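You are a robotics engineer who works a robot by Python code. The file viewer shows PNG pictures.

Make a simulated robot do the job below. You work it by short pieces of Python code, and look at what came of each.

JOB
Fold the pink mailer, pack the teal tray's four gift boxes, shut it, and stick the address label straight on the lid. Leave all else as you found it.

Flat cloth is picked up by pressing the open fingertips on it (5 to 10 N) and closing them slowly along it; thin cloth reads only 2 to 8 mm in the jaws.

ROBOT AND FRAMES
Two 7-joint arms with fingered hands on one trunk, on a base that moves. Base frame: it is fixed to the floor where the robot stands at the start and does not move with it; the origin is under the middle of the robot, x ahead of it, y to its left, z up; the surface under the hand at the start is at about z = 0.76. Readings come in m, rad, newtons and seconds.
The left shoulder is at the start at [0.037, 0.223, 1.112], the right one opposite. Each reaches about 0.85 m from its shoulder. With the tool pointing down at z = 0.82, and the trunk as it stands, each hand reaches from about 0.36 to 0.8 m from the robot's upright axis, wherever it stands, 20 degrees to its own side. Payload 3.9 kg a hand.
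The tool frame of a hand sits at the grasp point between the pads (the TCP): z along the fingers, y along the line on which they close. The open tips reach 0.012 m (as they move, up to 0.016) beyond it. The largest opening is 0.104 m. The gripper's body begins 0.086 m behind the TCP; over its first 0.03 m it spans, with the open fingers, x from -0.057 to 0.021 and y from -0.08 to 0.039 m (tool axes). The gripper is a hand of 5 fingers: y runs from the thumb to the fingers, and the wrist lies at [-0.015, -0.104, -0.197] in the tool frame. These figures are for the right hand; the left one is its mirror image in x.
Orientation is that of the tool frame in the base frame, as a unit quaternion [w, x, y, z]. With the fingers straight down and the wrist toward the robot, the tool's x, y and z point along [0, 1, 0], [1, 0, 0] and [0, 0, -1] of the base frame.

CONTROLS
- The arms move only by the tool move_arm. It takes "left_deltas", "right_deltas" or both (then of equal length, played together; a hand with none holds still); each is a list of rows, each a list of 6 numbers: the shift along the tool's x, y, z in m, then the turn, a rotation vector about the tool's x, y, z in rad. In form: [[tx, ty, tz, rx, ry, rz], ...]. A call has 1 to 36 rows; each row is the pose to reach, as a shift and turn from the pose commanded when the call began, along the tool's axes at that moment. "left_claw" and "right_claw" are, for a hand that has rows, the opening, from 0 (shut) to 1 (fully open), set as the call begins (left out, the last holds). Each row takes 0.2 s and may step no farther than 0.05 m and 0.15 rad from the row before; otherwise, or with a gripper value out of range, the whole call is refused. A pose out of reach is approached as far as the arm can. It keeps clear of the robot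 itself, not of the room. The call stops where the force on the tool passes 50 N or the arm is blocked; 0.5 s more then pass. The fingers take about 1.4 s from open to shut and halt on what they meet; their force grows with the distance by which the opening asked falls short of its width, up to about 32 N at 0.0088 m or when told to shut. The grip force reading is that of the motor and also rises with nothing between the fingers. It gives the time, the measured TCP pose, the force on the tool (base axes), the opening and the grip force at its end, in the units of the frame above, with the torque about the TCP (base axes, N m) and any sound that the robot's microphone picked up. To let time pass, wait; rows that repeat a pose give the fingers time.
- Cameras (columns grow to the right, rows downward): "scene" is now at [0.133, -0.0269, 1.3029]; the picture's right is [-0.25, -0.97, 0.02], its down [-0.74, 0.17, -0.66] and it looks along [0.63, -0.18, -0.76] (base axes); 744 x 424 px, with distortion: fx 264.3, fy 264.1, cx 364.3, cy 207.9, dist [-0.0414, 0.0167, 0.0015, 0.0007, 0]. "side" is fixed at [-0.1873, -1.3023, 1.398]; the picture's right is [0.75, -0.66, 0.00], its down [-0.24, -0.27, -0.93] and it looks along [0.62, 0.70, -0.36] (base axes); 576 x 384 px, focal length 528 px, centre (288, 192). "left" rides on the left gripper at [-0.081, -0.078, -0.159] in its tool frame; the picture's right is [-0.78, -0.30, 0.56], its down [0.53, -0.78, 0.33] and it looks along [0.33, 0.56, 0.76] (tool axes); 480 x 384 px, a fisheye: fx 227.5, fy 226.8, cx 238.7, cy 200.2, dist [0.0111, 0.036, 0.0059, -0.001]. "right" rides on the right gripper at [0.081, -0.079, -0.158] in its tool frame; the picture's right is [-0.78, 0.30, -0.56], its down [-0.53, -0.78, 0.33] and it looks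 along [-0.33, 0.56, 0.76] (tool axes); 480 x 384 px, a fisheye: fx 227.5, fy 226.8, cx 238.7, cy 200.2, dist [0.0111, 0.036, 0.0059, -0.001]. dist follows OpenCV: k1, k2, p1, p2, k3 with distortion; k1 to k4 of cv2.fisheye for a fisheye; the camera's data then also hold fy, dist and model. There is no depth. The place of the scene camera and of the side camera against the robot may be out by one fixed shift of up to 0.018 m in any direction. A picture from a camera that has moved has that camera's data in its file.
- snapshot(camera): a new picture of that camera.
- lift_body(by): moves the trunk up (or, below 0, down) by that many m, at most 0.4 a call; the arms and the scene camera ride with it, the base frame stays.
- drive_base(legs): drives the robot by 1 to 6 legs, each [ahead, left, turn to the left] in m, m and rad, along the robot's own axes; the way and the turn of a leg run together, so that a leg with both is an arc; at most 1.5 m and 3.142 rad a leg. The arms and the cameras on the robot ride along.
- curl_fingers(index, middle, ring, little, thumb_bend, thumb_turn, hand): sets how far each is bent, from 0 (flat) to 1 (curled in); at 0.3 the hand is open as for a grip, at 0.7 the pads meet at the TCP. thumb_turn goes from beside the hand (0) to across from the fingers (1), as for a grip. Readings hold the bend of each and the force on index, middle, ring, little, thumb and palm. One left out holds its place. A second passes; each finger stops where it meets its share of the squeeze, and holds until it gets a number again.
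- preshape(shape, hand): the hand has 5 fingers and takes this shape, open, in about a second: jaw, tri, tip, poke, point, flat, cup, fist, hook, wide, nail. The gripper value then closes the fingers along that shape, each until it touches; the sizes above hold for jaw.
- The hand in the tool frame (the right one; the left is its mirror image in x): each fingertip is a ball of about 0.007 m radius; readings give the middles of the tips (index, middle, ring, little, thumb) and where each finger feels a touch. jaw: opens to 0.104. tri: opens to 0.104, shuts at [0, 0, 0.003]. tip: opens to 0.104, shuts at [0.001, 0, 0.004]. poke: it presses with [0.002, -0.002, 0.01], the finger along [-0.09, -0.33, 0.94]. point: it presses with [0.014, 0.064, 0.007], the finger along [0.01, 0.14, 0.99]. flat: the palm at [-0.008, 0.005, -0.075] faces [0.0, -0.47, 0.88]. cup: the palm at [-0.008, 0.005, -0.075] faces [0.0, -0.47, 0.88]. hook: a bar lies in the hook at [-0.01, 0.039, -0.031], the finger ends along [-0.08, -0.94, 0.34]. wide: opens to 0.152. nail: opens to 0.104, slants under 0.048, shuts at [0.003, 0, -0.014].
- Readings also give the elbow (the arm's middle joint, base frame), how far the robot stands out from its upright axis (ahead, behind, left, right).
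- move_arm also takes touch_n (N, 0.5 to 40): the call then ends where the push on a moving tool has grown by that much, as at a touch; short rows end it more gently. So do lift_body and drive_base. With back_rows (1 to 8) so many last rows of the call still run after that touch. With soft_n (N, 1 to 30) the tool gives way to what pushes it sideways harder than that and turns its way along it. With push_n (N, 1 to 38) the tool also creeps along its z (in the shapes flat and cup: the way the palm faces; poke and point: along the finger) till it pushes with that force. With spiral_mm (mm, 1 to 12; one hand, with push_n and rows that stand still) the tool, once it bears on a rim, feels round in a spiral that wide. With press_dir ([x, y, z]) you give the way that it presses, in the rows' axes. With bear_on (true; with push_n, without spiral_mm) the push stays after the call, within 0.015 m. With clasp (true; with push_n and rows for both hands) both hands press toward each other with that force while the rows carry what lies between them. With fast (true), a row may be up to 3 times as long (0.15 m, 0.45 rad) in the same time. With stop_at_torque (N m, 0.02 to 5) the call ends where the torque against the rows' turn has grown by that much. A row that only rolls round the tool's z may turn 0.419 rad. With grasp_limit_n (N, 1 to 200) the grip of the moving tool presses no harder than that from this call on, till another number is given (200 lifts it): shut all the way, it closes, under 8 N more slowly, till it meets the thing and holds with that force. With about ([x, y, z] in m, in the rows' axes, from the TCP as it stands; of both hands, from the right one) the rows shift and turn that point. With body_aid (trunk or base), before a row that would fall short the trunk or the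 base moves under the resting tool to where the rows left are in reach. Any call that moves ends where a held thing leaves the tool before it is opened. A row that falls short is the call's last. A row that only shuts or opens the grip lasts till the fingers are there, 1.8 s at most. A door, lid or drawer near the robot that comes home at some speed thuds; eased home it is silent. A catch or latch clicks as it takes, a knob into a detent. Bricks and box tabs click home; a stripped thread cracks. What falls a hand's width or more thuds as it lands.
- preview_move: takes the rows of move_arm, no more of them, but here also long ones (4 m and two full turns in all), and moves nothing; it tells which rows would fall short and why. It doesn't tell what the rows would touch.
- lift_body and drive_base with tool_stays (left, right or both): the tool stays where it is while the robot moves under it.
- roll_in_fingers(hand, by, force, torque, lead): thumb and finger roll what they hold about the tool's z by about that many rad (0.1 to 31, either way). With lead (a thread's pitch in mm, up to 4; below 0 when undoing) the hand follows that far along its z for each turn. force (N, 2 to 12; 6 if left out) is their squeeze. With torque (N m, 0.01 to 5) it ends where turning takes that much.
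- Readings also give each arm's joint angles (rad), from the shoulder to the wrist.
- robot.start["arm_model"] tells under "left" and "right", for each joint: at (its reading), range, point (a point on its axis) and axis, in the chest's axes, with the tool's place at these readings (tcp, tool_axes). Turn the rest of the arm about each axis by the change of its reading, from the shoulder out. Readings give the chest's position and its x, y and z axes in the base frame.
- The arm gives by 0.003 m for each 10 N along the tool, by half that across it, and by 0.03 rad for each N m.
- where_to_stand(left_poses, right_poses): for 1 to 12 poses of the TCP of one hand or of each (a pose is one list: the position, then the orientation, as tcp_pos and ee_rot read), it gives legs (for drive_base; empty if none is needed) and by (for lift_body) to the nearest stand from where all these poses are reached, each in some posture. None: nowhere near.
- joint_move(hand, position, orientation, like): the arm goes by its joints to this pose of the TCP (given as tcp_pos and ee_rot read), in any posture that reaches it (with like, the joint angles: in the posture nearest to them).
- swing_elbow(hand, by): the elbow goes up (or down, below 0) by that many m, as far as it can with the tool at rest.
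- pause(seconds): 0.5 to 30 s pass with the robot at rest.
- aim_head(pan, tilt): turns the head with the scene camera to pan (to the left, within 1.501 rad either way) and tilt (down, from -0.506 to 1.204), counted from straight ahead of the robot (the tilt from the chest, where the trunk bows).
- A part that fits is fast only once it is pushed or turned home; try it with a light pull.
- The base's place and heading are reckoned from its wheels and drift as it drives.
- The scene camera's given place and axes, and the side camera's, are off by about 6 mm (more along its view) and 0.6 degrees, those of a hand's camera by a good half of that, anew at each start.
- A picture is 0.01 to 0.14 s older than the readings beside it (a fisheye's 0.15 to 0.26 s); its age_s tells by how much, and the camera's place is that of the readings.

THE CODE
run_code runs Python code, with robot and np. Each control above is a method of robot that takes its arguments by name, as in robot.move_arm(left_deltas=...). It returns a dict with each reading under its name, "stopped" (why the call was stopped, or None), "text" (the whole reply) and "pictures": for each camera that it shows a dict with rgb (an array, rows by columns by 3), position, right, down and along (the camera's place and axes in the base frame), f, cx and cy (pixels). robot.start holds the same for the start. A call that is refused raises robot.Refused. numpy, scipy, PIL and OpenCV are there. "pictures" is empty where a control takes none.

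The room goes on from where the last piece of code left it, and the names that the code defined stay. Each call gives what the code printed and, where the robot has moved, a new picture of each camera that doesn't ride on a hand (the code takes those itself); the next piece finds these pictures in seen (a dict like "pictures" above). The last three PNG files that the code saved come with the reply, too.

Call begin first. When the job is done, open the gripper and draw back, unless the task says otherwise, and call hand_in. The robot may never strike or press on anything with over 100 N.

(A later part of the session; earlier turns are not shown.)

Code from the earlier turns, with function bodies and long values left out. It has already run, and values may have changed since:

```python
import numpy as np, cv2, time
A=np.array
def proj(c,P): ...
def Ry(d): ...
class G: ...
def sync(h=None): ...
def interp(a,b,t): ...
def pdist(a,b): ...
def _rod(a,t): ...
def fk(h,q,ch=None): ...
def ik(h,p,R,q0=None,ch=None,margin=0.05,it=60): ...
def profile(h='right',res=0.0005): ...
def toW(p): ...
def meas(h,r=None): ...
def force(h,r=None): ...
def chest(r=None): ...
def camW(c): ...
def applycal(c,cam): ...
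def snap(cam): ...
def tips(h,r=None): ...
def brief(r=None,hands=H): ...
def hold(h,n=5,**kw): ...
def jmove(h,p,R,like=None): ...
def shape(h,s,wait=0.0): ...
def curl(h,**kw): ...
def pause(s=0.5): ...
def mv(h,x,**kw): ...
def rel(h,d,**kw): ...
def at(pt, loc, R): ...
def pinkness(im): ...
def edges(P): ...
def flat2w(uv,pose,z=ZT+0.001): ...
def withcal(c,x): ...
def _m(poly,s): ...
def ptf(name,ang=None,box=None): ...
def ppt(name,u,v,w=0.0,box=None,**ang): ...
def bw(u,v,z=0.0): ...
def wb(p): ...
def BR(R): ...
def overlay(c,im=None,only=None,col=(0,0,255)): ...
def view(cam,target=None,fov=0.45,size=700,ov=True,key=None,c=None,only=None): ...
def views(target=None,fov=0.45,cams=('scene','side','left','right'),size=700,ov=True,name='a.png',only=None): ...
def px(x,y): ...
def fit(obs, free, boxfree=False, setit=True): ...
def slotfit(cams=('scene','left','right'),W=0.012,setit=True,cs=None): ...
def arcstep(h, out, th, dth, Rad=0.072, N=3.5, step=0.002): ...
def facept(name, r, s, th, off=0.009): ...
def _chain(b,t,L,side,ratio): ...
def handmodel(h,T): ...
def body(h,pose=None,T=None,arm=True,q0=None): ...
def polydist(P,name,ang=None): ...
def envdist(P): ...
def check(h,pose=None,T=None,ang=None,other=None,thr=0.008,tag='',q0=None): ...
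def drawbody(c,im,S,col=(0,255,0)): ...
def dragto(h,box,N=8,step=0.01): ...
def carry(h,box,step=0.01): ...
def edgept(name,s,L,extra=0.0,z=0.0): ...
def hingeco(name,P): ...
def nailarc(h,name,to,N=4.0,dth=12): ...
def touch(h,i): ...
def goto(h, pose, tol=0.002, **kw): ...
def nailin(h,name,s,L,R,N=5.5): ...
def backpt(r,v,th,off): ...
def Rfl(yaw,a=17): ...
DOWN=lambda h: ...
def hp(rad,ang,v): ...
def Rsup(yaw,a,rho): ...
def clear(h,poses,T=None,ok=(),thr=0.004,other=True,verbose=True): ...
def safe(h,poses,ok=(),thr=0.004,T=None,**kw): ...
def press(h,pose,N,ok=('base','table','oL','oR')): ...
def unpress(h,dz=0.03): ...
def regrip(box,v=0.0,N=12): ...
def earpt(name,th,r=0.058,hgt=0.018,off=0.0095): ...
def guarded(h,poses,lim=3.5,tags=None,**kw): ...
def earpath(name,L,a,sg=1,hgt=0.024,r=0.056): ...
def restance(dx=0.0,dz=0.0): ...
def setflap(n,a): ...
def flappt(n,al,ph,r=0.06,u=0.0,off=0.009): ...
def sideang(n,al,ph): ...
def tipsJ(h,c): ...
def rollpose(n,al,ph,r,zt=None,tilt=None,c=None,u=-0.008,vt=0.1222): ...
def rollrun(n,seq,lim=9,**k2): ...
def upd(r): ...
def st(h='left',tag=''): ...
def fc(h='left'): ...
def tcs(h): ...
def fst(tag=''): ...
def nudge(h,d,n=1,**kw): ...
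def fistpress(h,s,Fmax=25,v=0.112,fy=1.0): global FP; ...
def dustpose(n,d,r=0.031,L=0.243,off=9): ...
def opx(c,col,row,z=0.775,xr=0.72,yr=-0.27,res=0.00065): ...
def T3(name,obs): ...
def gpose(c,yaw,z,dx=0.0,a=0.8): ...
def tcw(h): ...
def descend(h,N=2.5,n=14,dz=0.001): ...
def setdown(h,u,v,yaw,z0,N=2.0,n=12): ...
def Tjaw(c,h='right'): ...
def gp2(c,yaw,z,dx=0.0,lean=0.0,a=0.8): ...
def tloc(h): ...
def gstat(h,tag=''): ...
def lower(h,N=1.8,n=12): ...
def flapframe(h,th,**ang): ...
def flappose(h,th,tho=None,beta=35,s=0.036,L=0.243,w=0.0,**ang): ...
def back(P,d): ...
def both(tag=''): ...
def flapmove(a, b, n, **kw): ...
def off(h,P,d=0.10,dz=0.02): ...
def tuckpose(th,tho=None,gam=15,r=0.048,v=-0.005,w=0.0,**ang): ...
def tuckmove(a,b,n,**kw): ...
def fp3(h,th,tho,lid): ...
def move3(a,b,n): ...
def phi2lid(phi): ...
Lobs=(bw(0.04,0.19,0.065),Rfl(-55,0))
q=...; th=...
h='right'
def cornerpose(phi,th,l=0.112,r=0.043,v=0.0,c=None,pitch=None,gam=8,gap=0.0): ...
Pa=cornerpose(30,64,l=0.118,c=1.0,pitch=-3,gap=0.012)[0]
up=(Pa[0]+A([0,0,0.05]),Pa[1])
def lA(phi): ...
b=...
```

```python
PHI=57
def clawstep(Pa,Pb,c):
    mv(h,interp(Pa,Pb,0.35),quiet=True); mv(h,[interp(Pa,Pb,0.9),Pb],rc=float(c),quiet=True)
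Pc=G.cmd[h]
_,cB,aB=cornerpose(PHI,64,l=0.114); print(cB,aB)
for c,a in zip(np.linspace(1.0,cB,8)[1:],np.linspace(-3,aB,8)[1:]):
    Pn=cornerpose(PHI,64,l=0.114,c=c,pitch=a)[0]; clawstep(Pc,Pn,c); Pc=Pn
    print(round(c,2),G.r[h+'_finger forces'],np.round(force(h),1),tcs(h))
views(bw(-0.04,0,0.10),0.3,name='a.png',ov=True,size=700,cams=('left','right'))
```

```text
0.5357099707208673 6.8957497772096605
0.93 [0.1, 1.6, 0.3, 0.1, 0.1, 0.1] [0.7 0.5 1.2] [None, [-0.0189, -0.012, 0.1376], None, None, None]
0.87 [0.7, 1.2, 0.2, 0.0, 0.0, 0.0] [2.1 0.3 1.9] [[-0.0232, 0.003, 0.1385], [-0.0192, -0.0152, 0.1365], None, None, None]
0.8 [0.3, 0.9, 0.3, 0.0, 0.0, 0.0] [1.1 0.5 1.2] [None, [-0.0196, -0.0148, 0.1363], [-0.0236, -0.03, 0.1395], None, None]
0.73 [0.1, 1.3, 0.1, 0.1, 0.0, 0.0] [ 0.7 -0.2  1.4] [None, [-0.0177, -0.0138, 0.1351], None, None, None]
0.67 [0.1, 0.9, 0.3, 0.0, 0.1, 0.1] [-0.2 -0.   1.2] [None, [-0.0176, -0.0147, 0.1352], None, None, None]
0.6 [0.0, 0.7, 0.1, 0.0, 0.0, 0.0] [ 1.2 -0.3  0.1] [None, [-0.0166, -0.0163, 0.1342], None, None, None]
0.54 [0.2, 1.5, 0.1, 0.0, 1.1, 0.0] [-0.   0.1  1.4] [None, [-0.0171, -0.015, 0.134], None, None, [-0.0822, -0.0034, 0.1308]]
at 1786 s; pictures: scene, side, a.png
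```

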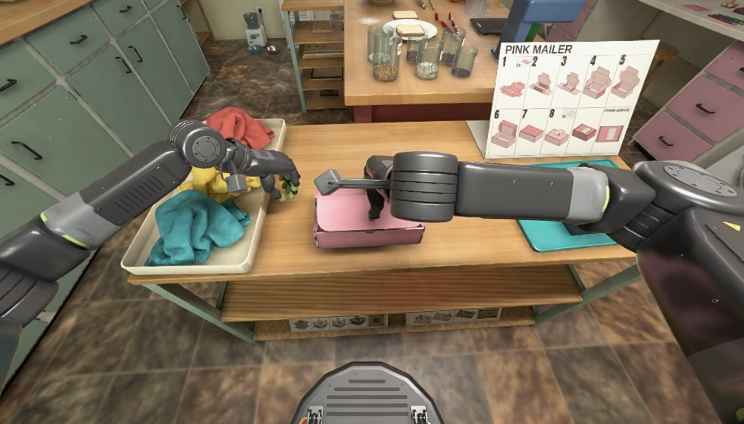

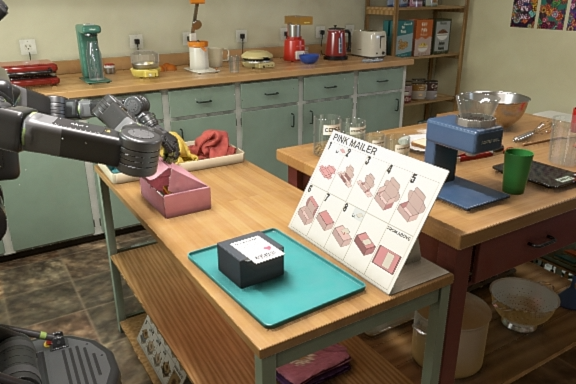

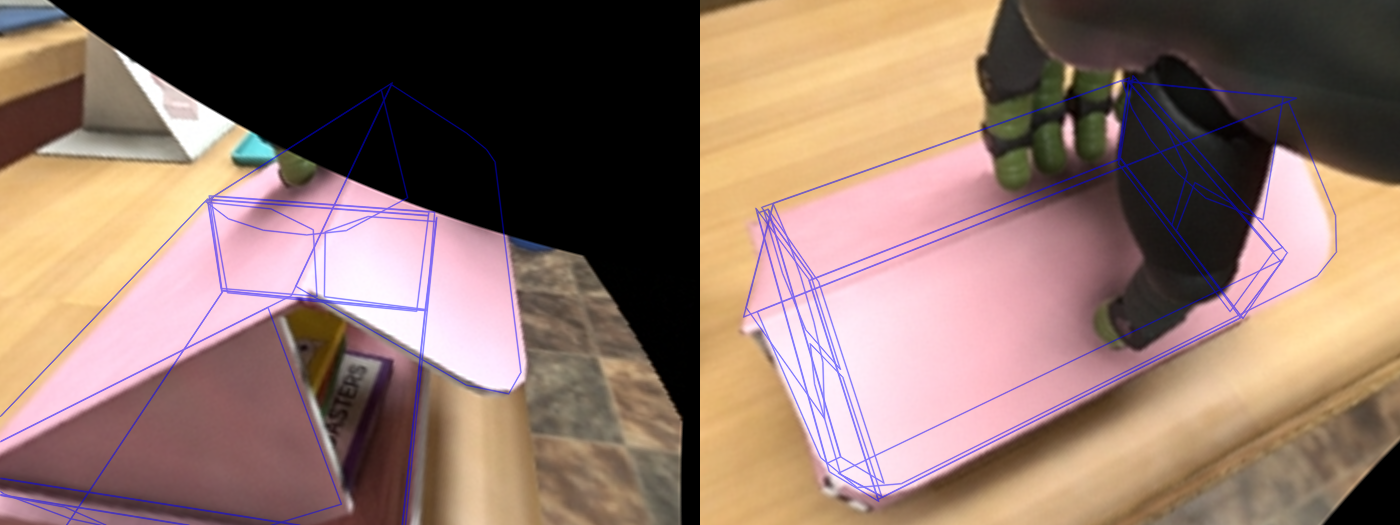

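```python
def cB_(phi,th): return cornerpose(phi,th,l=0.114+0.003*(th-64)/44,r=0.043-0.002*(th-64)/44)
for th in (79,94):
    Pn,c,a=cB_(PHI,th); mv(h,interp(Pc,Pn,0.45),quiet=True,astep=0.04); mv(h,Pn,rc=float(c),quiet=True,astep=0.04); Pc=Pn
    print(th,round(c,3),round(a,1),G.r[h+'_finger forces'],np.round(force(h),1),tcs(h))
G.ang['tuck']=th-3; print(np.round(G.r[h+'_joint angles'],2))
views(bw(-0.04,0,0.09),0.3,name='a.png',ov=True,size=700)
```

```text
t=1787.1 stopped=stopped in row 2 (right hand): the held thing left the tool; the commanded pose is now the measured one
 right p=[0.4333 0.0667 0.9028] F=[ 0.5 -0.6 -0.2] w=0.0558 ff=[0.0, 0.0, 0.1, 0.0, 0.5, 0.1]
  right_touch: [-, -, -, -, [-0.0009, -0.0336, 0.0098]] | stopped in row 2 (right hand): the held thing left the tool; the commanded pose is now the measured one
Traceback (most recent call last):
  File "code244", line 3, in <module>
    Pn,c,a=cB_(PHI,th); mv(h,interp(Pc,Pn,0.45),quiet=True,astep=0.04); mv(h,Pn,rc=float(c),quiet=True,astep=0.04); Pc=Pn
                        ~~^^^^^^^^^^^^^^^^^^^^^^^^^^^^^^^^^^^^^^^^^^^^
RuntimeError: stopped
at 1787 s; pictures: scene, side
```

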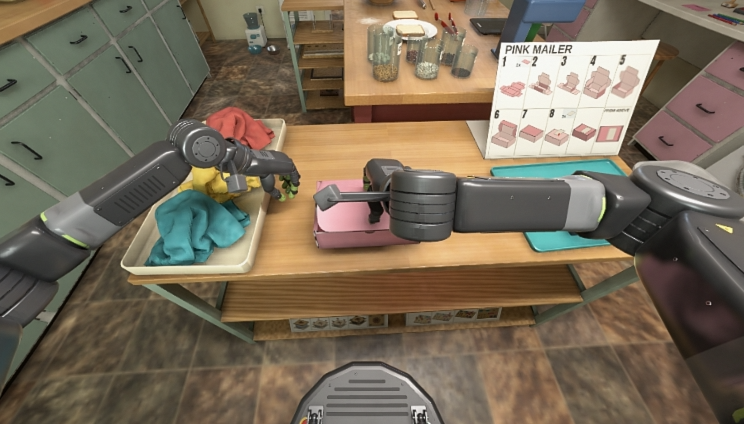

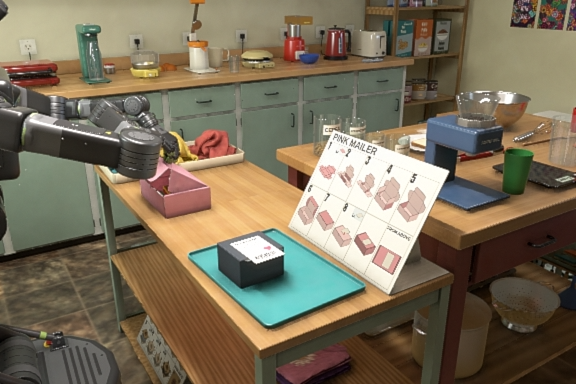

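```python
sync(h); both(); print(tcs(h),wb(meas(h)[0]),wb(tips(h)))
G.ang['lid']=phi2lid(59); G.ang['tuck']=66
views(bw(-0.04,0,0.09),0.32,name='a.png',ov=True,size=800)
```

```text
l ff=[0.0, 0.0, 0.0, 0.0, 0.0, 0.0] F=[-0.1  0.5 -0.2] w=0.0056 | r ff=[0.0, 0.0, 0.1, 0.0, 0.5, 0.1] F=[ 0.5 -0.6 -0.2] w=0.0558
[None, None, None, None, [-0.0841, -0.0023, 0.1269]] [-0.0529 -0.0026  0.1428] [[-0.0187  0.0044  0.1462]
 [-0.0179 -0.0135  0.1456]
 [-0.0185 -0.0305  0.1461]
 [-0.0172 -0.0464  0.1552]
 [-0.0874 -0.0027  0.1331]]
at 1787 s; pictures: a.png
```

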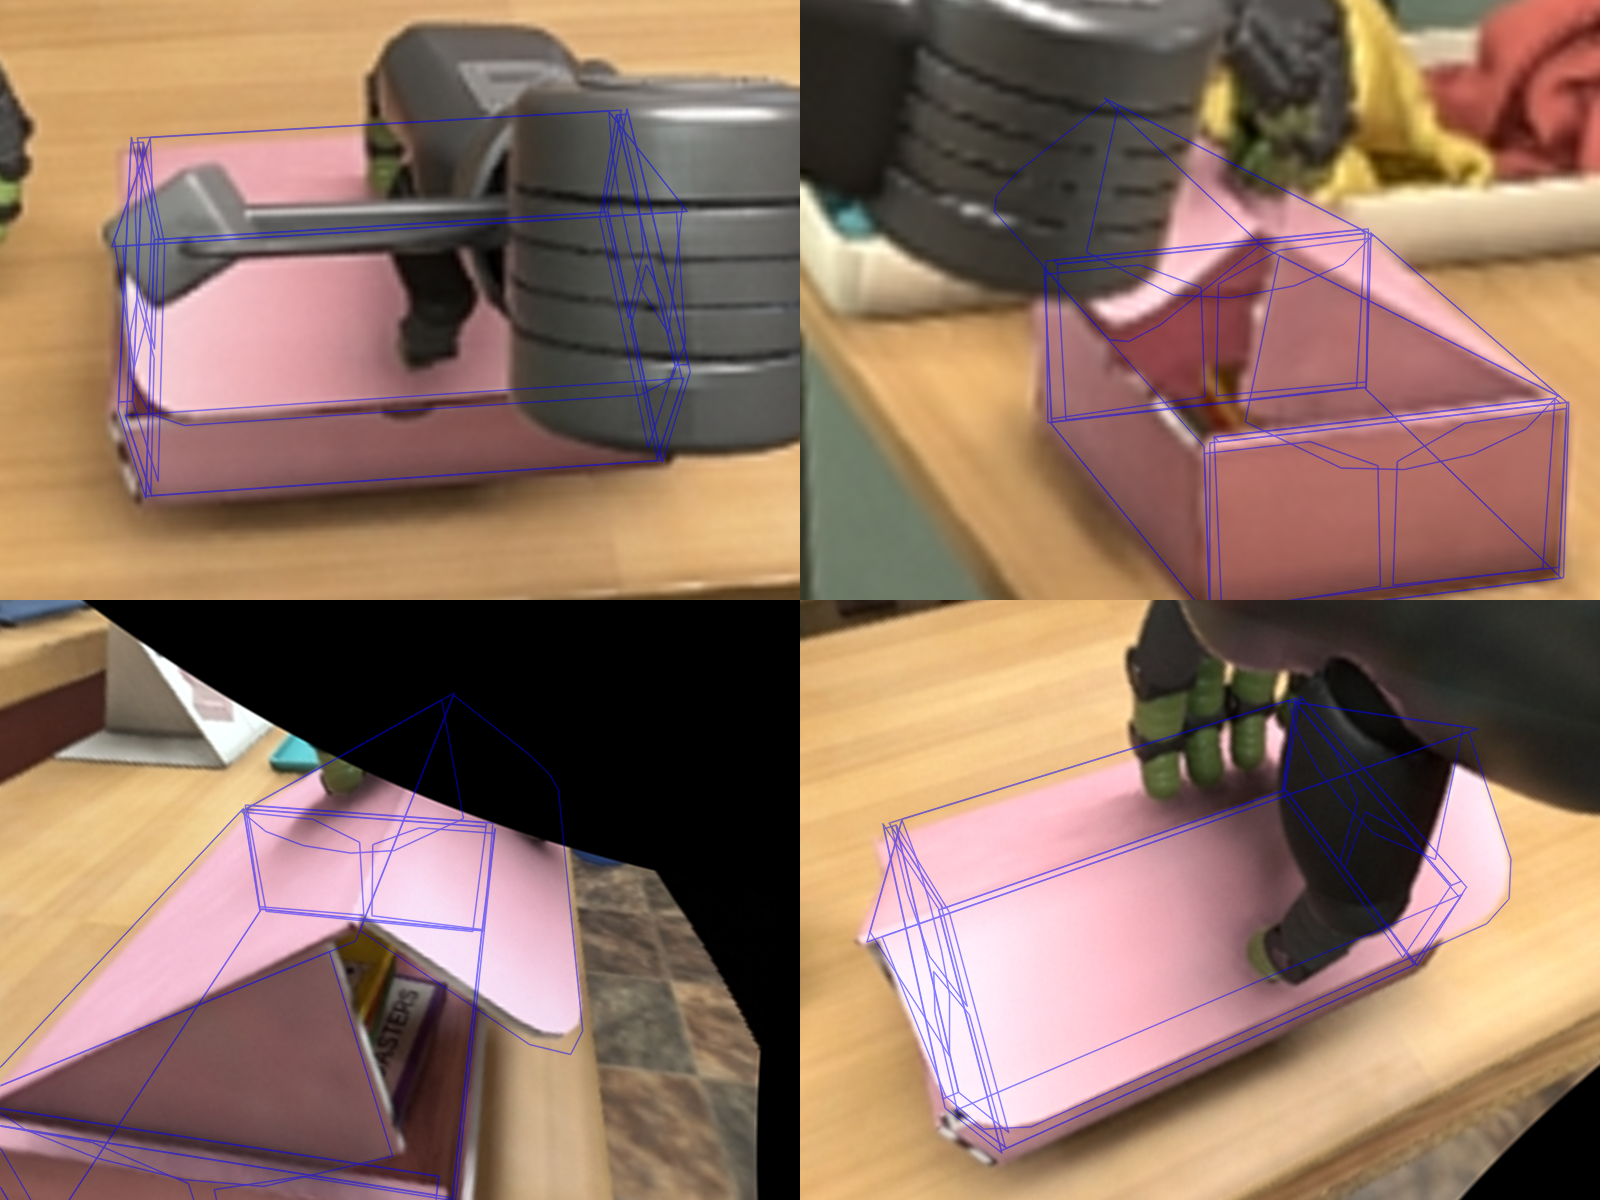

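```python
G.box=G.box+A([-0.003,0,0])
def mvx(h,P,**kw):
    for k in range(4):
        try: return mv(h,P,quiet=True,**kw)
        except RuntimeError:
            if 'held thing' not in str(G.r['stopped']): raise
            sync(h)
            if isinstance(P,list): P=P[-1]
def onpanel(name,p,**ang):
    a=dict(G.ang); a.update(ang); R,t=ptf(name,a); return (p-t)@R
T=tips(h)
for th in (62,65,68): print(th,onpanel('tuck',T[4],lid=phi2lid(57),tuck=th)-A([0.285,0,0]))
print(onpanel('lid',T[1],lid=phi2lid(57))-A([0.1435,0,0]))
PHI=57
def cB_(phi,th): return cornerpose(phi,th,l=0.112+0.003*(th-64)/44,r=0.0445-0.002*(th-64)/44)
Pc=G.cmd[h]; print(pdist(Pc,cB_(PHI,70)[0]),cB_(PHI,70)[1:])
for th in (79,94):
    Pn,c,a=cB_(PHI,th); mvx(h,interp(Pc,Pn,0.3),astep=0.04); mvx(h,Pn,rc=float(c),astep=0.04); Pc=Pn
    print(th,round(c,3),round(a,1),G.r[h+'_finger forces'],np.round(force(h),1),tcs(h))
G.ang['tuck']=th-3; G.ang['lid']=phi2lid(57); print(np.round(G.r[h+'_joint angles'],2))
views(bw(-0.04,0,0.09),0.32,name='a.png',ov=True,size=800)
```

```text
62 [ 0.0419 -0.0029 -0.0038]
65 [ 0.0416 -0.0029 -0.006 ]
68 [ 0.0412 -0.0029 -0.0082]
[ 0.1131 -0.0136 -0.0131]
(np.float64(0.0037184905940184664), np.float64(0.010872166600331554)) (np.float64(0.5470050269443429), np.float64(10.128239267474992))
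79 0.519 15.8 [0.1, 0.1, 0.0, 0.1, 1.6, 0.0] [-0.2 -0.4  2. ] [None, None, None, None, [-0.0806, -0.0035, 0.1171]]
94 0.467 25.7 [1.0, 0.9, 0.1, 0.0, 2.4, 0.0] [-1.5 -0.3  2.1] [[-0.0251, 0.0079, 0.1368], [-0.0229, -0.0104, 0.1339], None, None, [-0.0672, -0.0015, 0.1101]]
[ 1.29  0.47 -1.6   2.24  0.09 -1.61  1.68]
at 1791 s; pictures: scene, side, a.png
```

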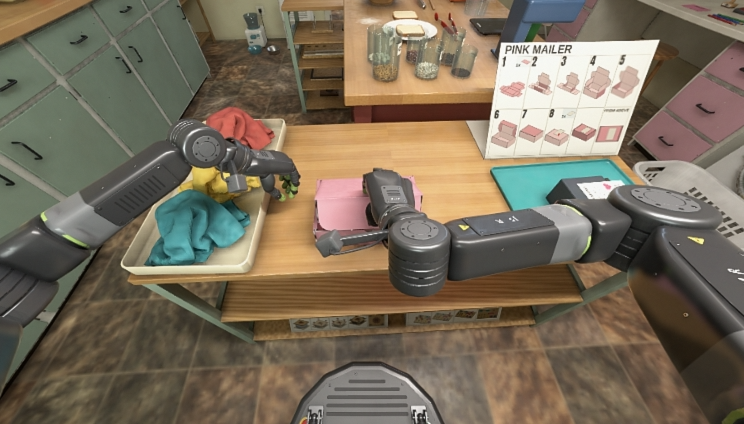

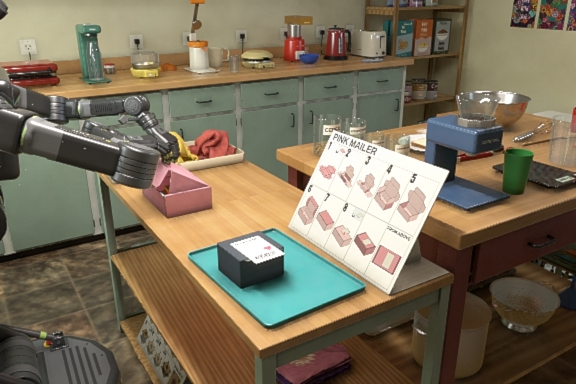

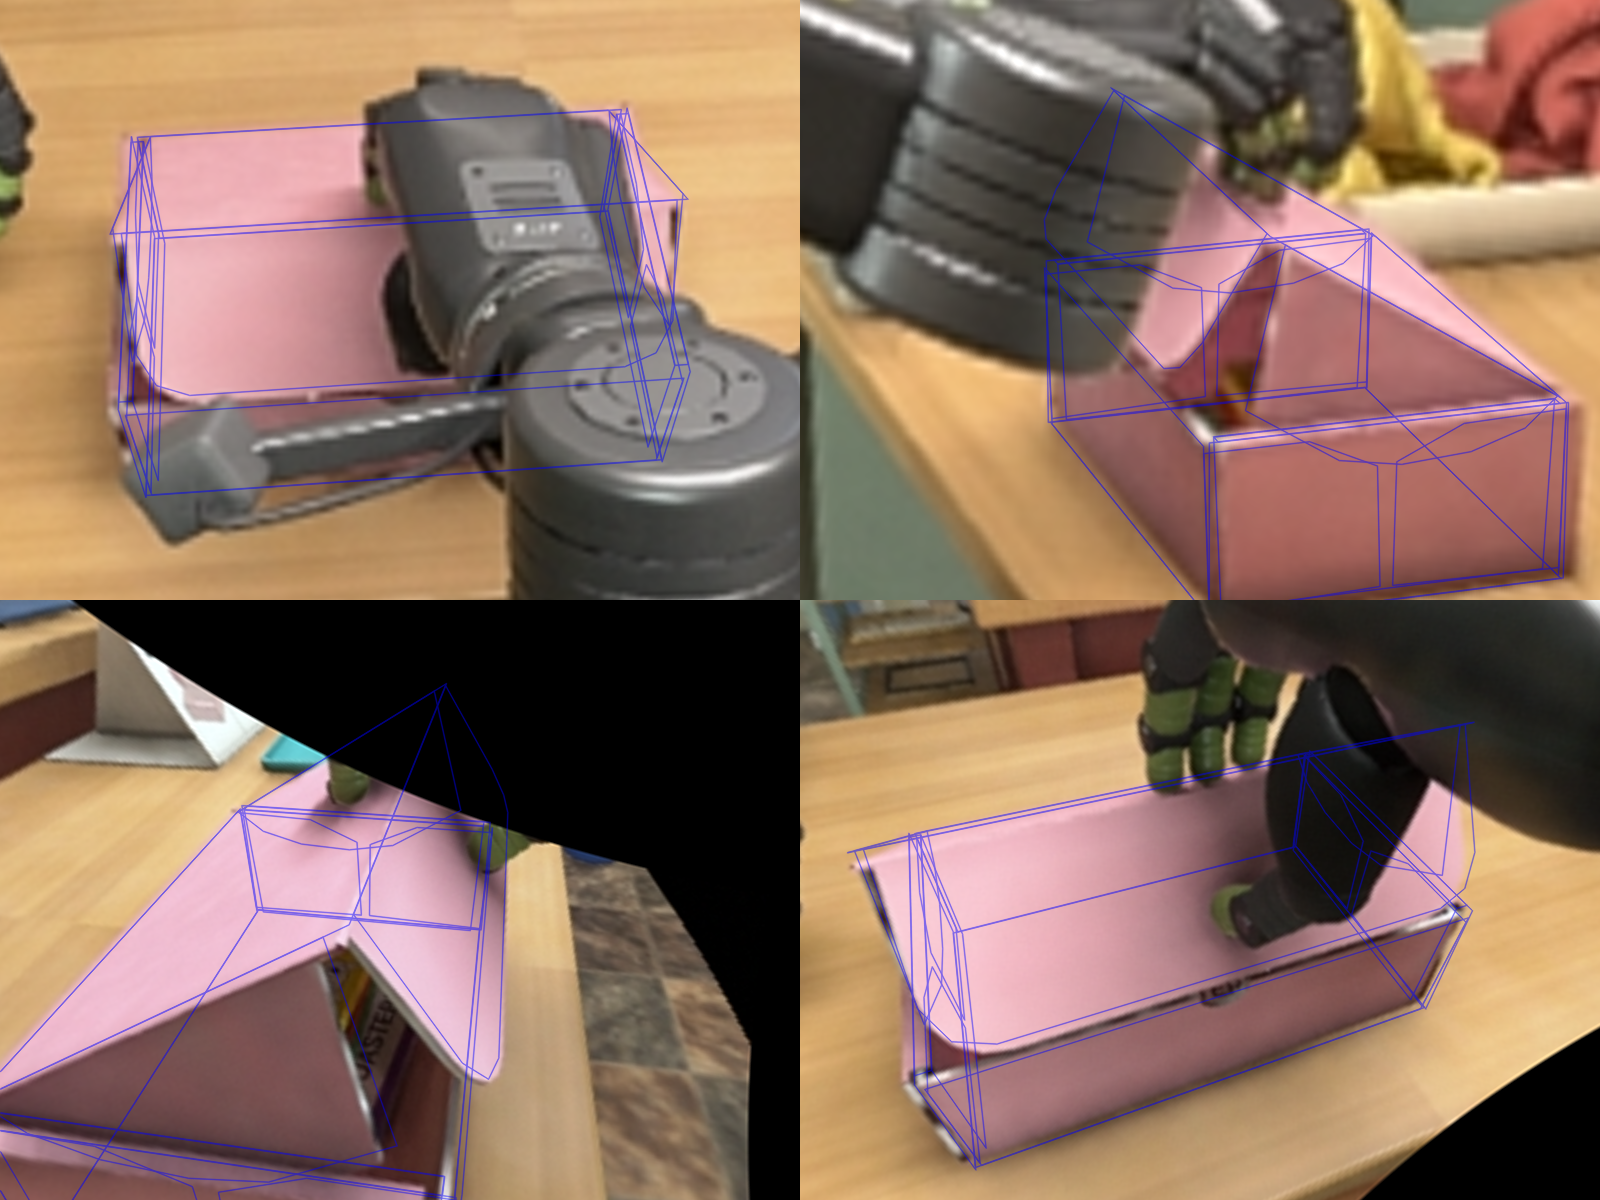

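```python
def fit2(obs,free,setit=True):
    # obs: (panel,(u0,v0),(u1,v1) or None,w,x,y); point or point-to-line residuals; box x,y,yaw free
    from scipy.optimize import least_squares
    def res(z):
        a=dict(zip(free,z[:len(free)])); b=G.box+z[len(free):]*A([0.001,0.001,0.01]); o=[]
        for n,p0,p1,w,x,y in obs:
            c,uv=px(x,y); P0=ppt(n,*p0,w,box=b,**a); q0=proj(c,P0); sc=np.linalg.norm(P0-c['position'])/c['f']*1000
            if p1 is None: o+=list((q0-A(uv))*sc)
            else:
                q1=proj(c,ppt(n,*p1,w,box=b,**a)); d=(q1-q0)/np.linalg.norm(q1-q0); e=A(uv)-q0; o.append((d[0]*e[1]-d[1]*e[0])*sc)
        return A(o+list(z[len(free):]*0.05))
    s=least_squares(res,np.r_[[G.ang[f] for f in free],np.zeros(3)])
    if setit:
        G.ang.update(zip(free,map(float,s.x))); G.box=G.box+s.x[len(free):]*A([0.001,0.001,0.01])
    print('fit2',dict(zip(free,np.round(s.x,1))),np.round(s.x[len(free):],1),'res mm',np.round(s.fun[:-3],1))
FT=('F',(-0.1424,0.1),(-0.1424,-0.1),0); TT=('tuck',(0.351,0.08),(0.351,-0.08),0); CR=('lid',(0.285,0.1),(0.285,-0.1),0)
fit2([FT+(447,1150),FT+(1000,1058),FT+(1400,925),TT+(498,1060),TT+(503,900),TT+(1050,1038),TT+(1350,937),TT+(250,400),('lid',(0.285,0.105),None,0,346,942),('lid',(0.285,0.105),None,0,853,866),('lid',(0.285,0.105),None,0,114,236),('lid',(0.285,-0.105),None,0,684,200),('F',(-0.1424,0.111),None,0,912,1085),('F',(-0.1424,-0.111),None,0,1458,908)],['lid','tuck'])
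T=tips(h); print(onpanel('tuck',T[4])-A([0.285,0,0]),onpanel('lid',T[0])-A([0.1435,0,0]),onpanel('lid',T[1])-A([0.1435,0,0]))
print('tip',wb(ppt('tuck',0.351,0)),'wall',wb(ppt('F',-0.1424,0)),'hinge',wb(ppt('lid',0.1435,0)))
for th in (100,104,108,112): print(th,[np.round(wb(ppt('tuck',0.351,0,tuck=th,lid=phi2lid(p)))[[0,2]],4) for p in (57,60,63,66)])
```

```text
fit2 {'lid': np.float64(60.2), 'tuck': np.float64(87.1)} [4.6 1.9 1.1] res mm [-1.5  0.9 -0.8 -0.6  0.   0.8 -0.9  1.2 -0.2  0.6 -1.  -0.5 -1.9  1.6 -1.2  0.2  3.7 -1.7 -0.3  0.3]
[ 0.0382  0.0001 -0.0061] [ 0.1201  0.0055 -0.0076] [ 0.1173 -0.0112 -0.007 ]
tip [-0.0854 -0.      0.0906] wall [-0.074  -0.      0.0719] hinge [ 0.0728 -0.      0.073 ]
100 [array([-0.0717,  0.0893]), array([-0.0724,  0.0817]), array([-0.0726,  0.0741]), array([-0.0725,  0.0665])]
104 [array([-0.0674,  0.0877]), array([-0.068 ,  0.0803]), array([-0.0682,  0.0729]), array([-0.068 ,  0.0655])]
108 [array([-0.063 ,  0.0863]), array([-0.0635,  0.0792]), array([-0.0636,  0.072 ]), array([-0.0634,  0.0649])]
112 [array([-0.0585,  0.0853]), array([-0.059 ,  0.0784]), array([-0.0591,  0.0715]), array([-0.0588,  0.0646])]
at 1791 s; pictures: none, as the robot has not moved
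```

```python
class K: pass
def grab_state():
    T=tips(h); K.t=onpanel('tuck',T[4]); K.f=onpanel('lid',(T[0]+T[1])/2); K.lid=G.ang['lid']; K.th=G.ang['tuck']; K.P=G.cmd[h]
    K.T0=ppt('tuck',*K.t); K.F0=ppt('lid',*K.f)
def relpose(lid,th):
    T=wb(ppt('tuck',*K.t,lid=lid,tuck=th)); F=wb(ppt('lid',*K.f,lid=lid)); T0=wb(K.T0); F0=wb(K.F0)
    d=(F-T)[[0,2]]; d0=(F0-T0)[[0,2]]; da=np.degrees(np.arctan2(d[1],d[0])-np.arctan2(d0[1],d0[0])); dc=(np.linalg.norm(d)-np.linalg.norm(d0))/0.104
    Rb=BR(np.eye(3)); Rr=Rb@Ry(-da)@Rb.T; m0=bw(*((T0+F0)/2)); m=bw(*((T+F)/2))
    return (m+Rr@(K.P[0]-m0),Rr@K.P[1]),dc,da
grab_state(); cnow=c
for th in (96,100,104,108): print(th,relpose(K.lid,th)[1:])
Pn,dc,da=relpose(K.lid-0.5,98); mvx(h,interp(G.cmd[h],Pn,0.2),astep=0.04); cnow+=dc; mvx(h,Pn,rc=float(cnow),astep=0.04)
print(cnow,G.r[h+'_finger forces'],np.round(force(h),1),tcs(h))
G.ang['tuck']=97
views(bw(-0.06,0.03,0.085),0.22,name='a.png',ov=True,size=800,cams=('left','right'))
```

```text
96 (np.float64(-0.023493899954465415), np.float64(5.899852361906156))
100 (np.float64(-0.03490632242779375), np.float64(8.589239046101996))
104 (np.float64(-0.04684171728091134), np.float64(11.312273304335775))
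108 (np.float64(-0.05927982740338328), np.float64(14.073131343977982))
0.43814076348340364 [0.0, 0.0, 0.1, 0.1, 2.2, 0.0] [-0.9  0.1  1.4] [None, None, None, None, [-0.0722, -0.0065, 0.1045]]
at 1793 s; pictures: scene, side, a.png
```

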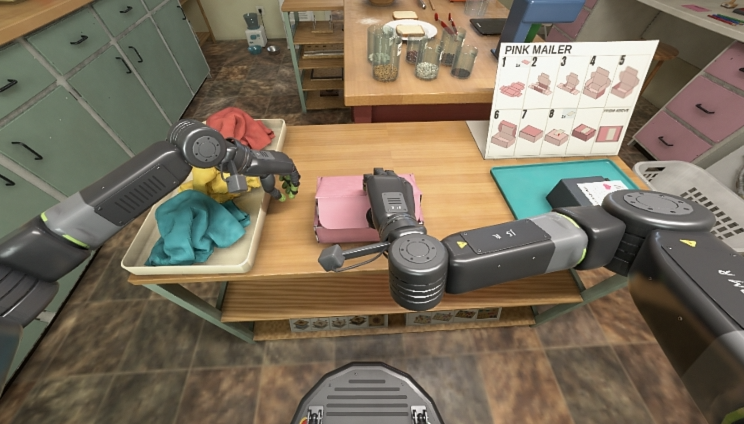

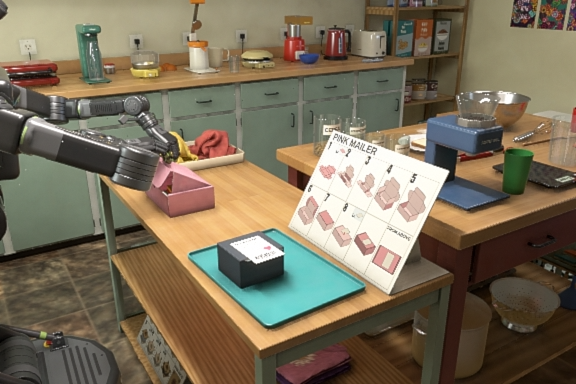

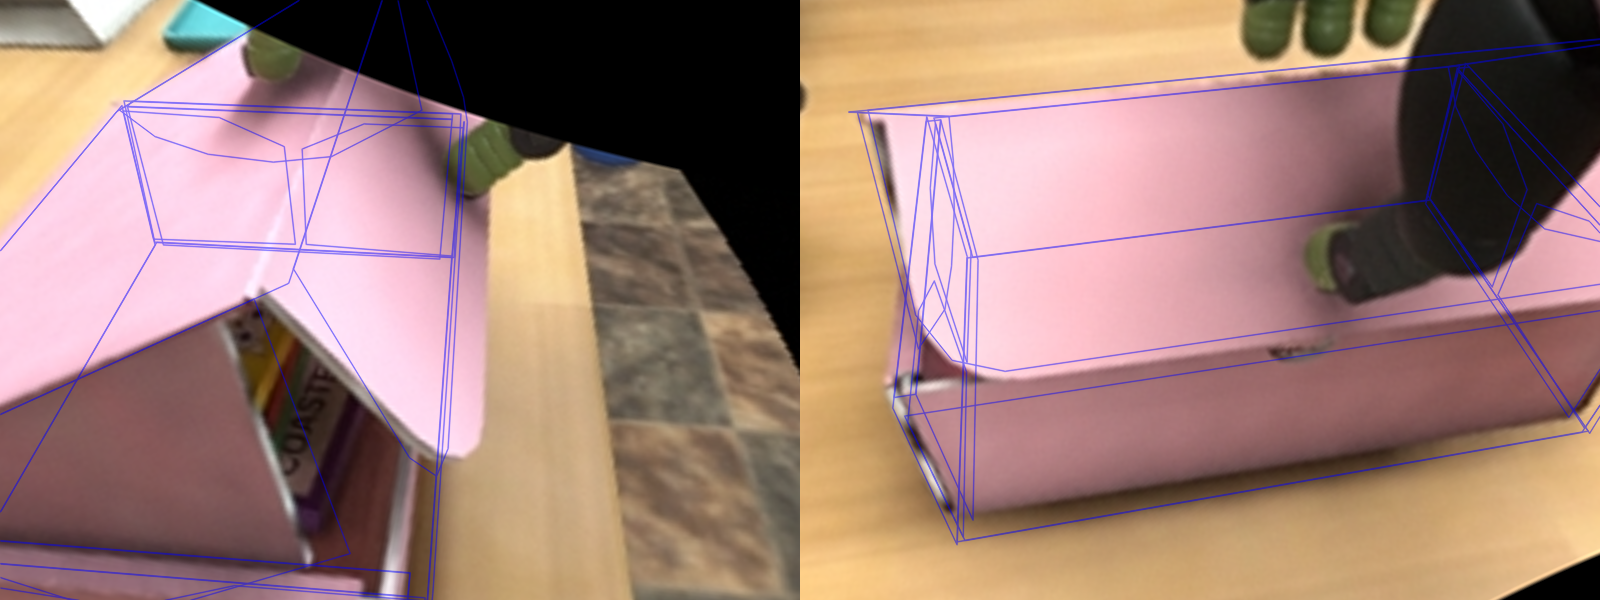

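```python
G.ang['tuck']=86; G.ang['lid']=62
views(bw(-0.03,0,0.08),0.32,name='a.png',ov=False,size=800)
```

```text
at 1793 s; pictures: a.png
```

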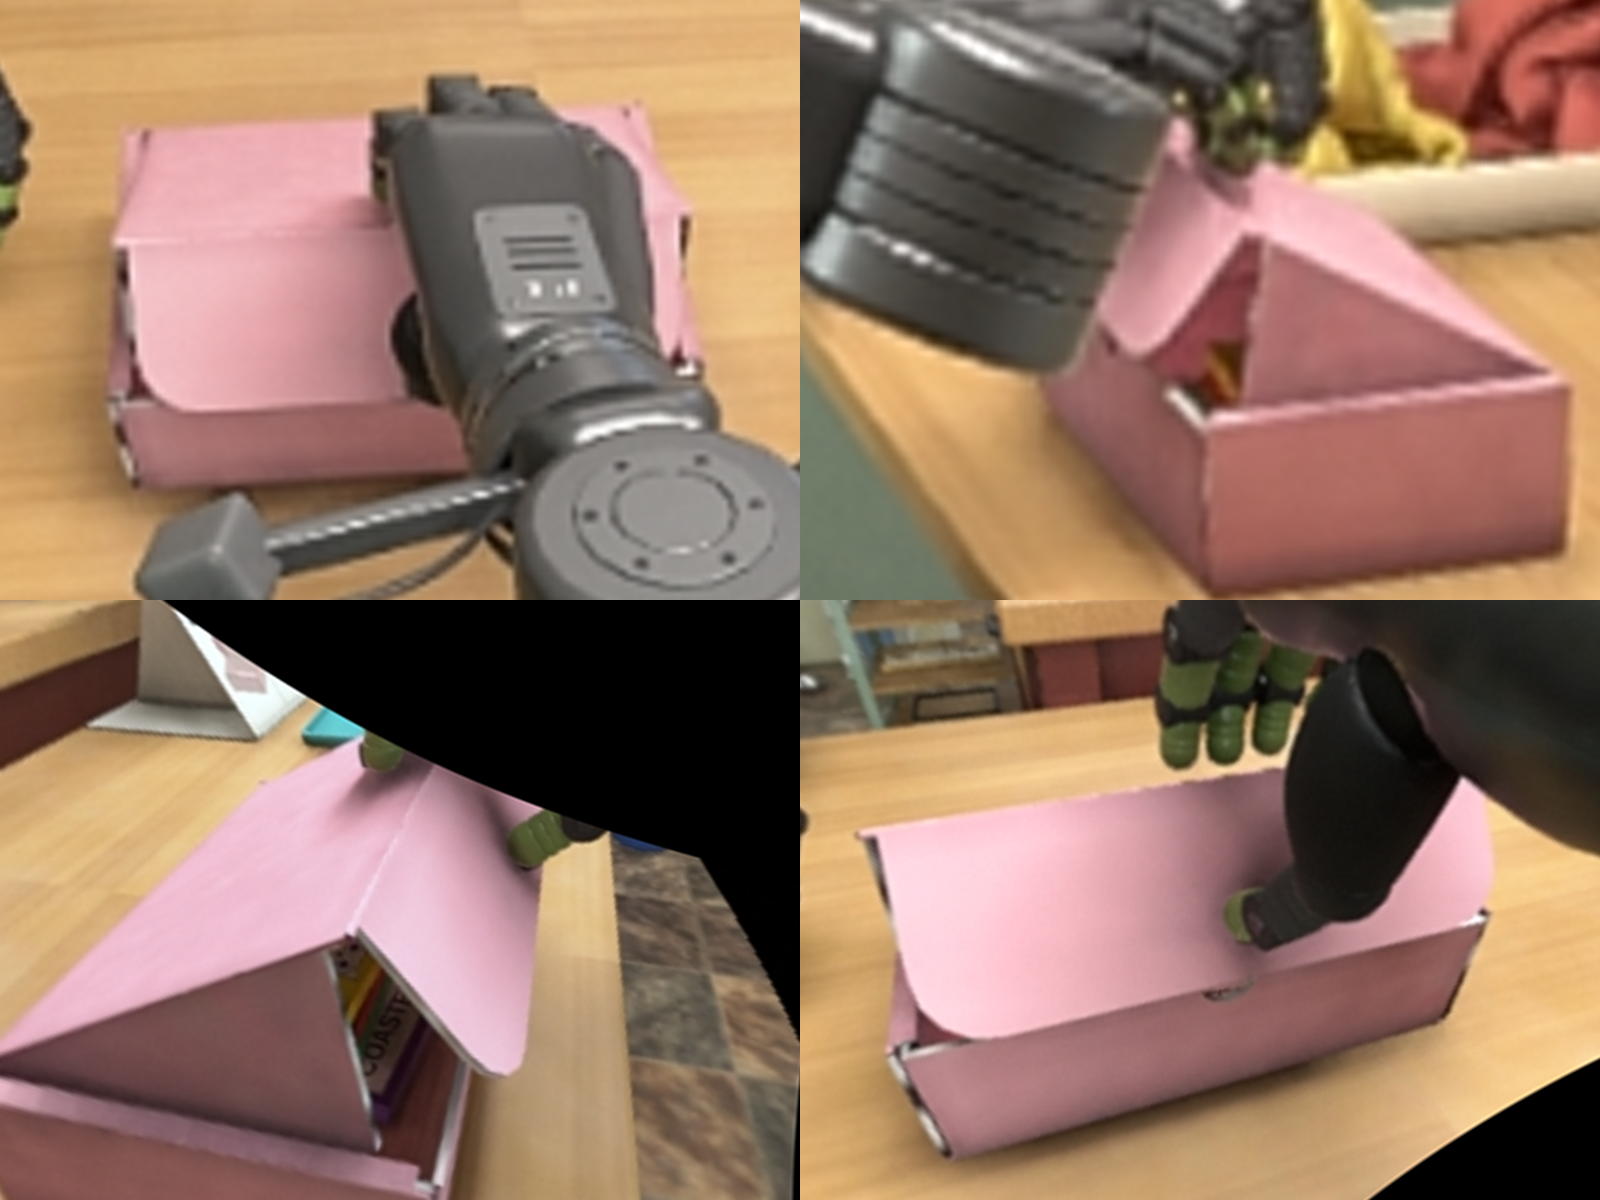

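```python
G.box=G.box+A([0.006,0,0])
fit2([FT+(452,1130),TT+(526,1040),TT+(540,890),TT+(1050,1028),TT+(1350,950),TT+(250,408),('lid',(0.285,0.105),None,0,348,938),('lid',(0.285,0.105),None,0,858,833),('lid',(0.285,0.105),None,0,114,243),('lid',(0.285,-0.105),None,0,690,211),('F',(-0.1424,0.111),None,0,897,1053),('F',(-0.1424,-0.111),None,0,1484,917),('F',(-0.1424,0.111),None,0,432,1190),('lid',(0.1435,0.105),(0.1435,-0.105),0,250,124),('lid',(0.1435,0.105),(0.1435,-0.105),0,590,108)],['lid','tuck'])
print(G.box); T=tips(h); print(onpanel('tuck',T[4])-A([0.285,0,0]),onpanel('lid',T[0])-A([0.1435,0,0]))
print('tip',wb(ppt('tuck',0.351,0)))
def stoppose(yaw,gap=0.0,v=0.035,z=0.05,a=0,c=1.0):
    return at(bw(0.0738+0.0078+gap,v,z),Tjaw(c,'left')[0],Rfl(yaw,a))
q=A(G.r['left_joint angles'])
for yaw in (-50,-60,-70):
    for z in (0.045,0.06):
        check('left',stoppose(yaw,z=z),T=Tjaw(1.0,'left'),other=body('right'),tag='%d %.3f'%(yaw,z),q0=q,thr=0.01)
```

```text
fit2 {'lid': np.float64(62.0), 'tuck': np.float64(81.4)} [ 1.4  0.4 -1.7] res mm [ 1.   0.5 -0.1  0.7 -1.4 -0.8 -0.2 -0.  -2.5 -1.  -2.4  0.2 -0.   1.1  1.7  0.9  1.   0.5  1.7 -2.6  2.2  2.2]
[0.495  0.0742 0.0442]
[ 0.0422 -0.003  -0.0072] [ 0.1262  0.0026 -0.0133]
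tip [-0.0912  0.      0.0893]
-50 0.045 left ik 0mm 0.00 [ 1.1  0.6 -1.1  1.5  1.1 -1.   0. ]  B[index2 -4,index3 -2,index1 9] lid[index2 -4,index3 3,thumb1 4,thumb2 7] eBL[thumb3 10] oL[thumb2 7,thumb3 7] sL[thumb2 7,thumb3 7] dL[thumb1 4,thumb2 7] other[cam-index1 71]
-50 0.060 left ik 0mm 0.00 [ 1.1  0.6 -1.1  1.5  1.1 -1.1  0. ]  B[index3 -1,index2 0] lid[index3 -1,index2 0] oL[thumb3 7] sL[thumb3 8] other[cam-palm 72]
-60 0.045 left ik 0mm 0.00 [ 1.1  0.5 -1.1  1.4  1.3 -1.  -0.3]  B[index2 -3,index3 -1,index1 9] lid[index2 -3,index3 3,index1 8] other[palm-index3 91]
-60 0.060 left ik 0mm 0.00 [ 1.2  0.6 -1.1  1.4  1.3 -1.1 -0.3]  B[index3 -1,index2 1] lid[index3 -1,index2 1] other[palm-index3 91]
-70 0.045 left ik 0mm 0.00 [ 1.2  0.5 -1.1  1.3  1.4 -1.1 -0.6]  B[index2 -2,index3 -1,index1 9] lid[index2 -2,index3 3,index1 9] other[palm-index3 99]
-70 0.060 left ik 0mm 0.00 [ 1.2  0.5 -1.1  1.3  1.5 -1.1 -0.6]  B[index3 -1,index2 1] lid[index3 -1,index2 1] other[palm-index3 99]
at 1793 s; pictures: none, as the robot has not moved
```

```python
L='left'
safe(L,[(G.cmd[L][0]+A([0.0,0,0.06]),G.cmd[L][1])]); hold(L,6,left_claw=1.0)
Ps=stoppose(-60,0.012,z=0.058)
safe(L,[(bw(0.075,0.16,0.125),Ps[1]),(Ps[0]+A([0,0,0.06]),Ps[1]),Ps],step=0.015); both()
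for gap in (0.008,0.005,0.003,0.001,-0.001,-0.003,-0.005):
    mv(L,stoppose(-60,gap,z=0.058),quiet=True); ff=G.r['left_finger forces']; print(gap,ff,tcs(L),G.r['right_finger forces'])
    if max(ff)>0.45: break
views(bw(-0.03,0.02,0.08),0.32,name='a.png',ov=True,size=800)
```

```text
l ff=[0.0, 0.0, 0.1, 0.0, 0.1, 0.0] F=[ 0.5 -0.3 -0.7] w=0.0972 | r ff=[0.0, 0.1, 0.1, 0.0, 1.1, 0.0] F=[-0.1  0.7  0.8] w=0.0470
0.008 [1.6, 0.0, 0.0, 0.1, 0.0, 0.1] [[0.0794, 0.0413, 0.0719], None, None, None, None] [0.0, 0.0, 0.1, 0.0, 1.3, 0.0]
at 1807 s; pictures: scene, side, a.png
```

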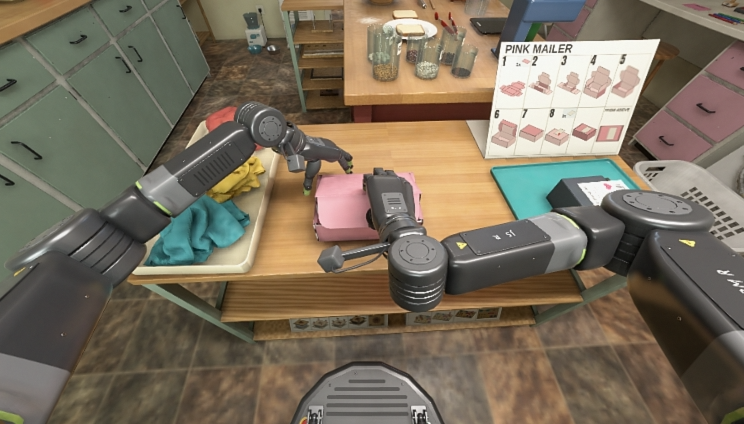

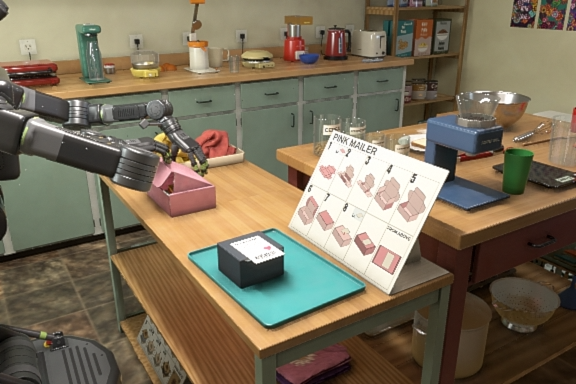

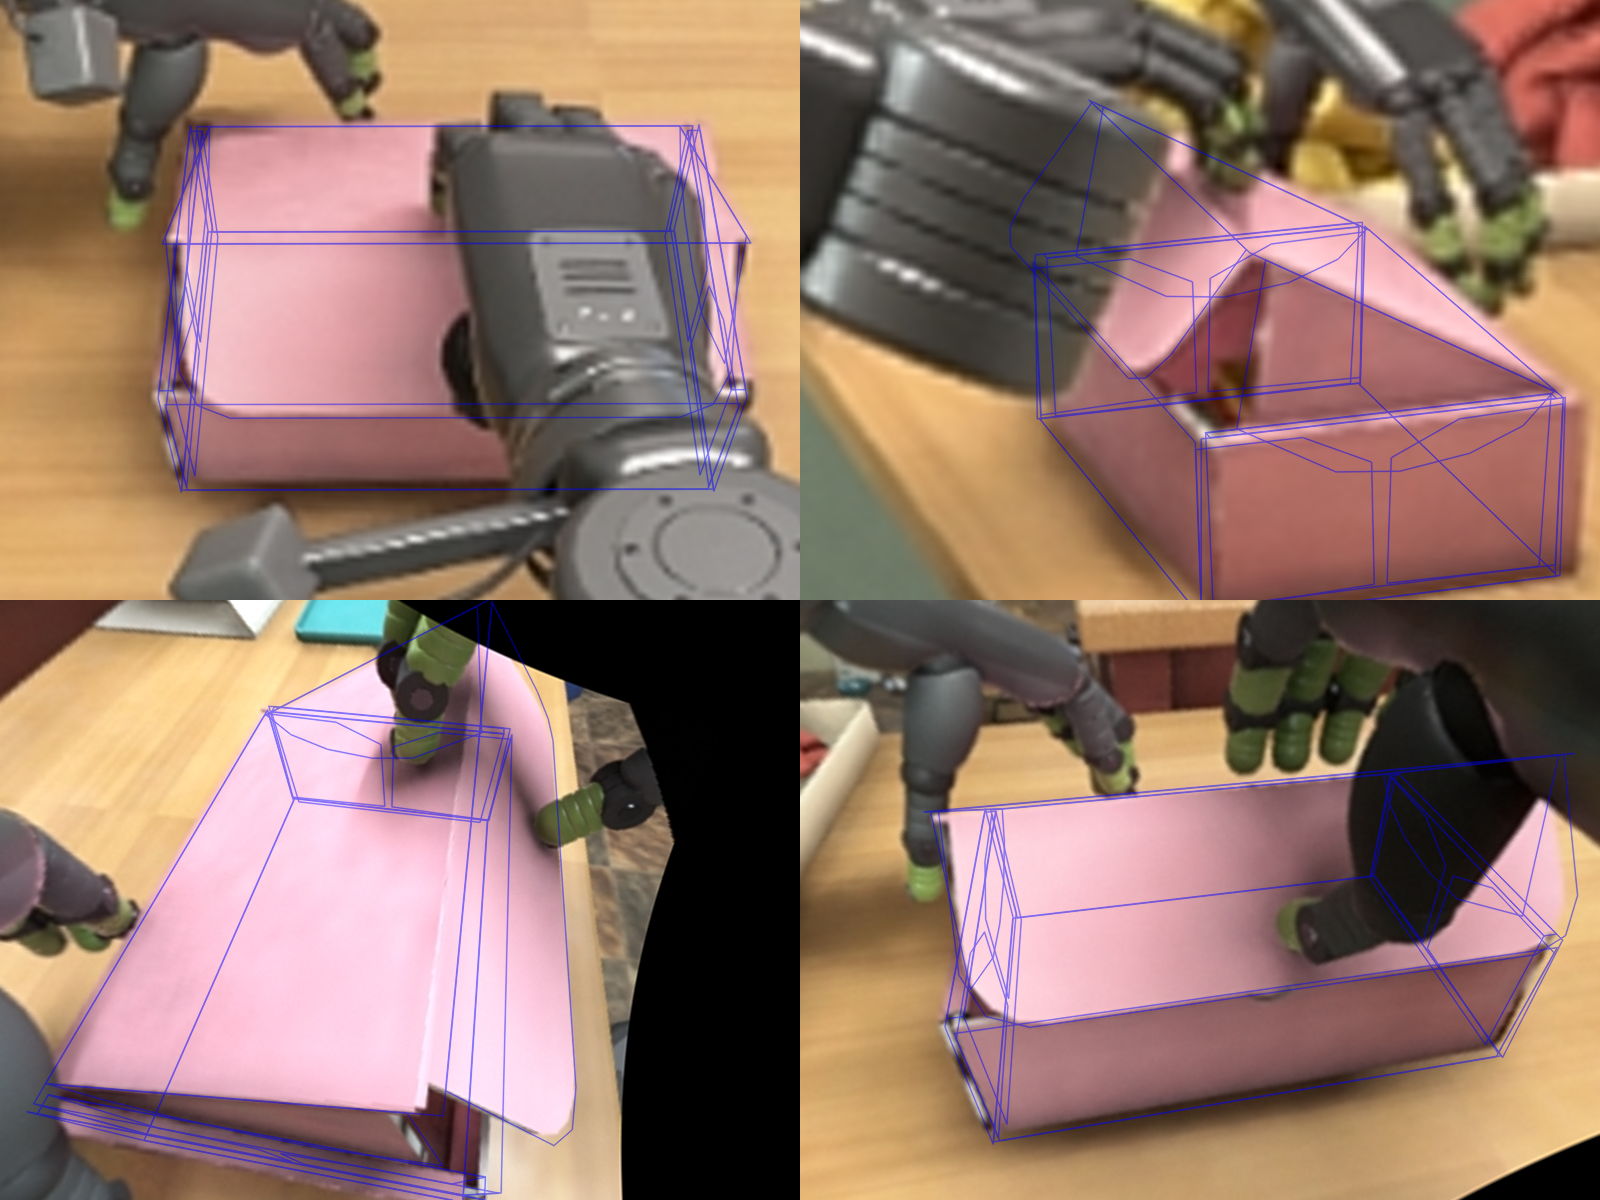

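```python
HG=('lid',(0.1435,0.105),(0.1435,-0.105),0)
fit2([FT+(483,1150),TT+(574,1080),TT+(561,900),TT+(1080,1018),TT+(1450,962),TT+(280,415),('lid',(0.285,0.105),None,0,419,1108),CR+(452,850),('lid',(0.285,0.105),None,0,932,816),('lid',(0.285,0.105),None,0,168,238),('lid',(0.285,-0.105),None,0,747,238),('F',(-0.1424,0.111),None,0,950,1024),('F',(-0.1424,-0.111),None,0,1552,938),HG+(300,124),HG+(660,122),HG+(150,905),HG+(240,755)],['lid','tuck'])
grab_state(); print(K.t-A([0.285,0,0]),K.f-A([0.1435,0,0]),'tip',wb(ppt('tuck',0.351,0)),'wall',wb(ppt('F',-0.1424,0)))
for th in (90,97,104): print(th,relpose(60,th)[1:],wb(ppt('tuck',0.351,0,tuck=th,lid=60)))
```

```text
fit2 {'lid': np.float64(62.6), 'tuck': np.float64(78.3)} [ 3.4 -0.4 -0.4] res mm [-2.   0.4 -0.4  0.4 -0.9 -0.1  1.   0.6 -0.8 -1.4 -1.9 -1.4  0.4  1.   0.8  2.2 -0.1  0.2  1.8  1.8  0.6  2.9  2.2]
[ 0.045  -0.0025 -0.0078] [ 0.1274 -0.0045 -0.0107] tip [-0.0942  0.      0.0897] wall [-0.074   0.      0.0719]
90 (np.float64(-0.015789991328811804), np.float64(6.0365572768931095)) [-0.0825 -0.      0.0893]
97 (np.float64(-0.02742880846748635), np.float64(11.303546705358944)) [-0.0754  0.      0.0856]
104 (np.float64(-0.04061084748360989), np.float64(16.65023592556894)) [-0.0678  0.      0.0828]
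at 1807 s; pictures: none, as the robot has not moved
```

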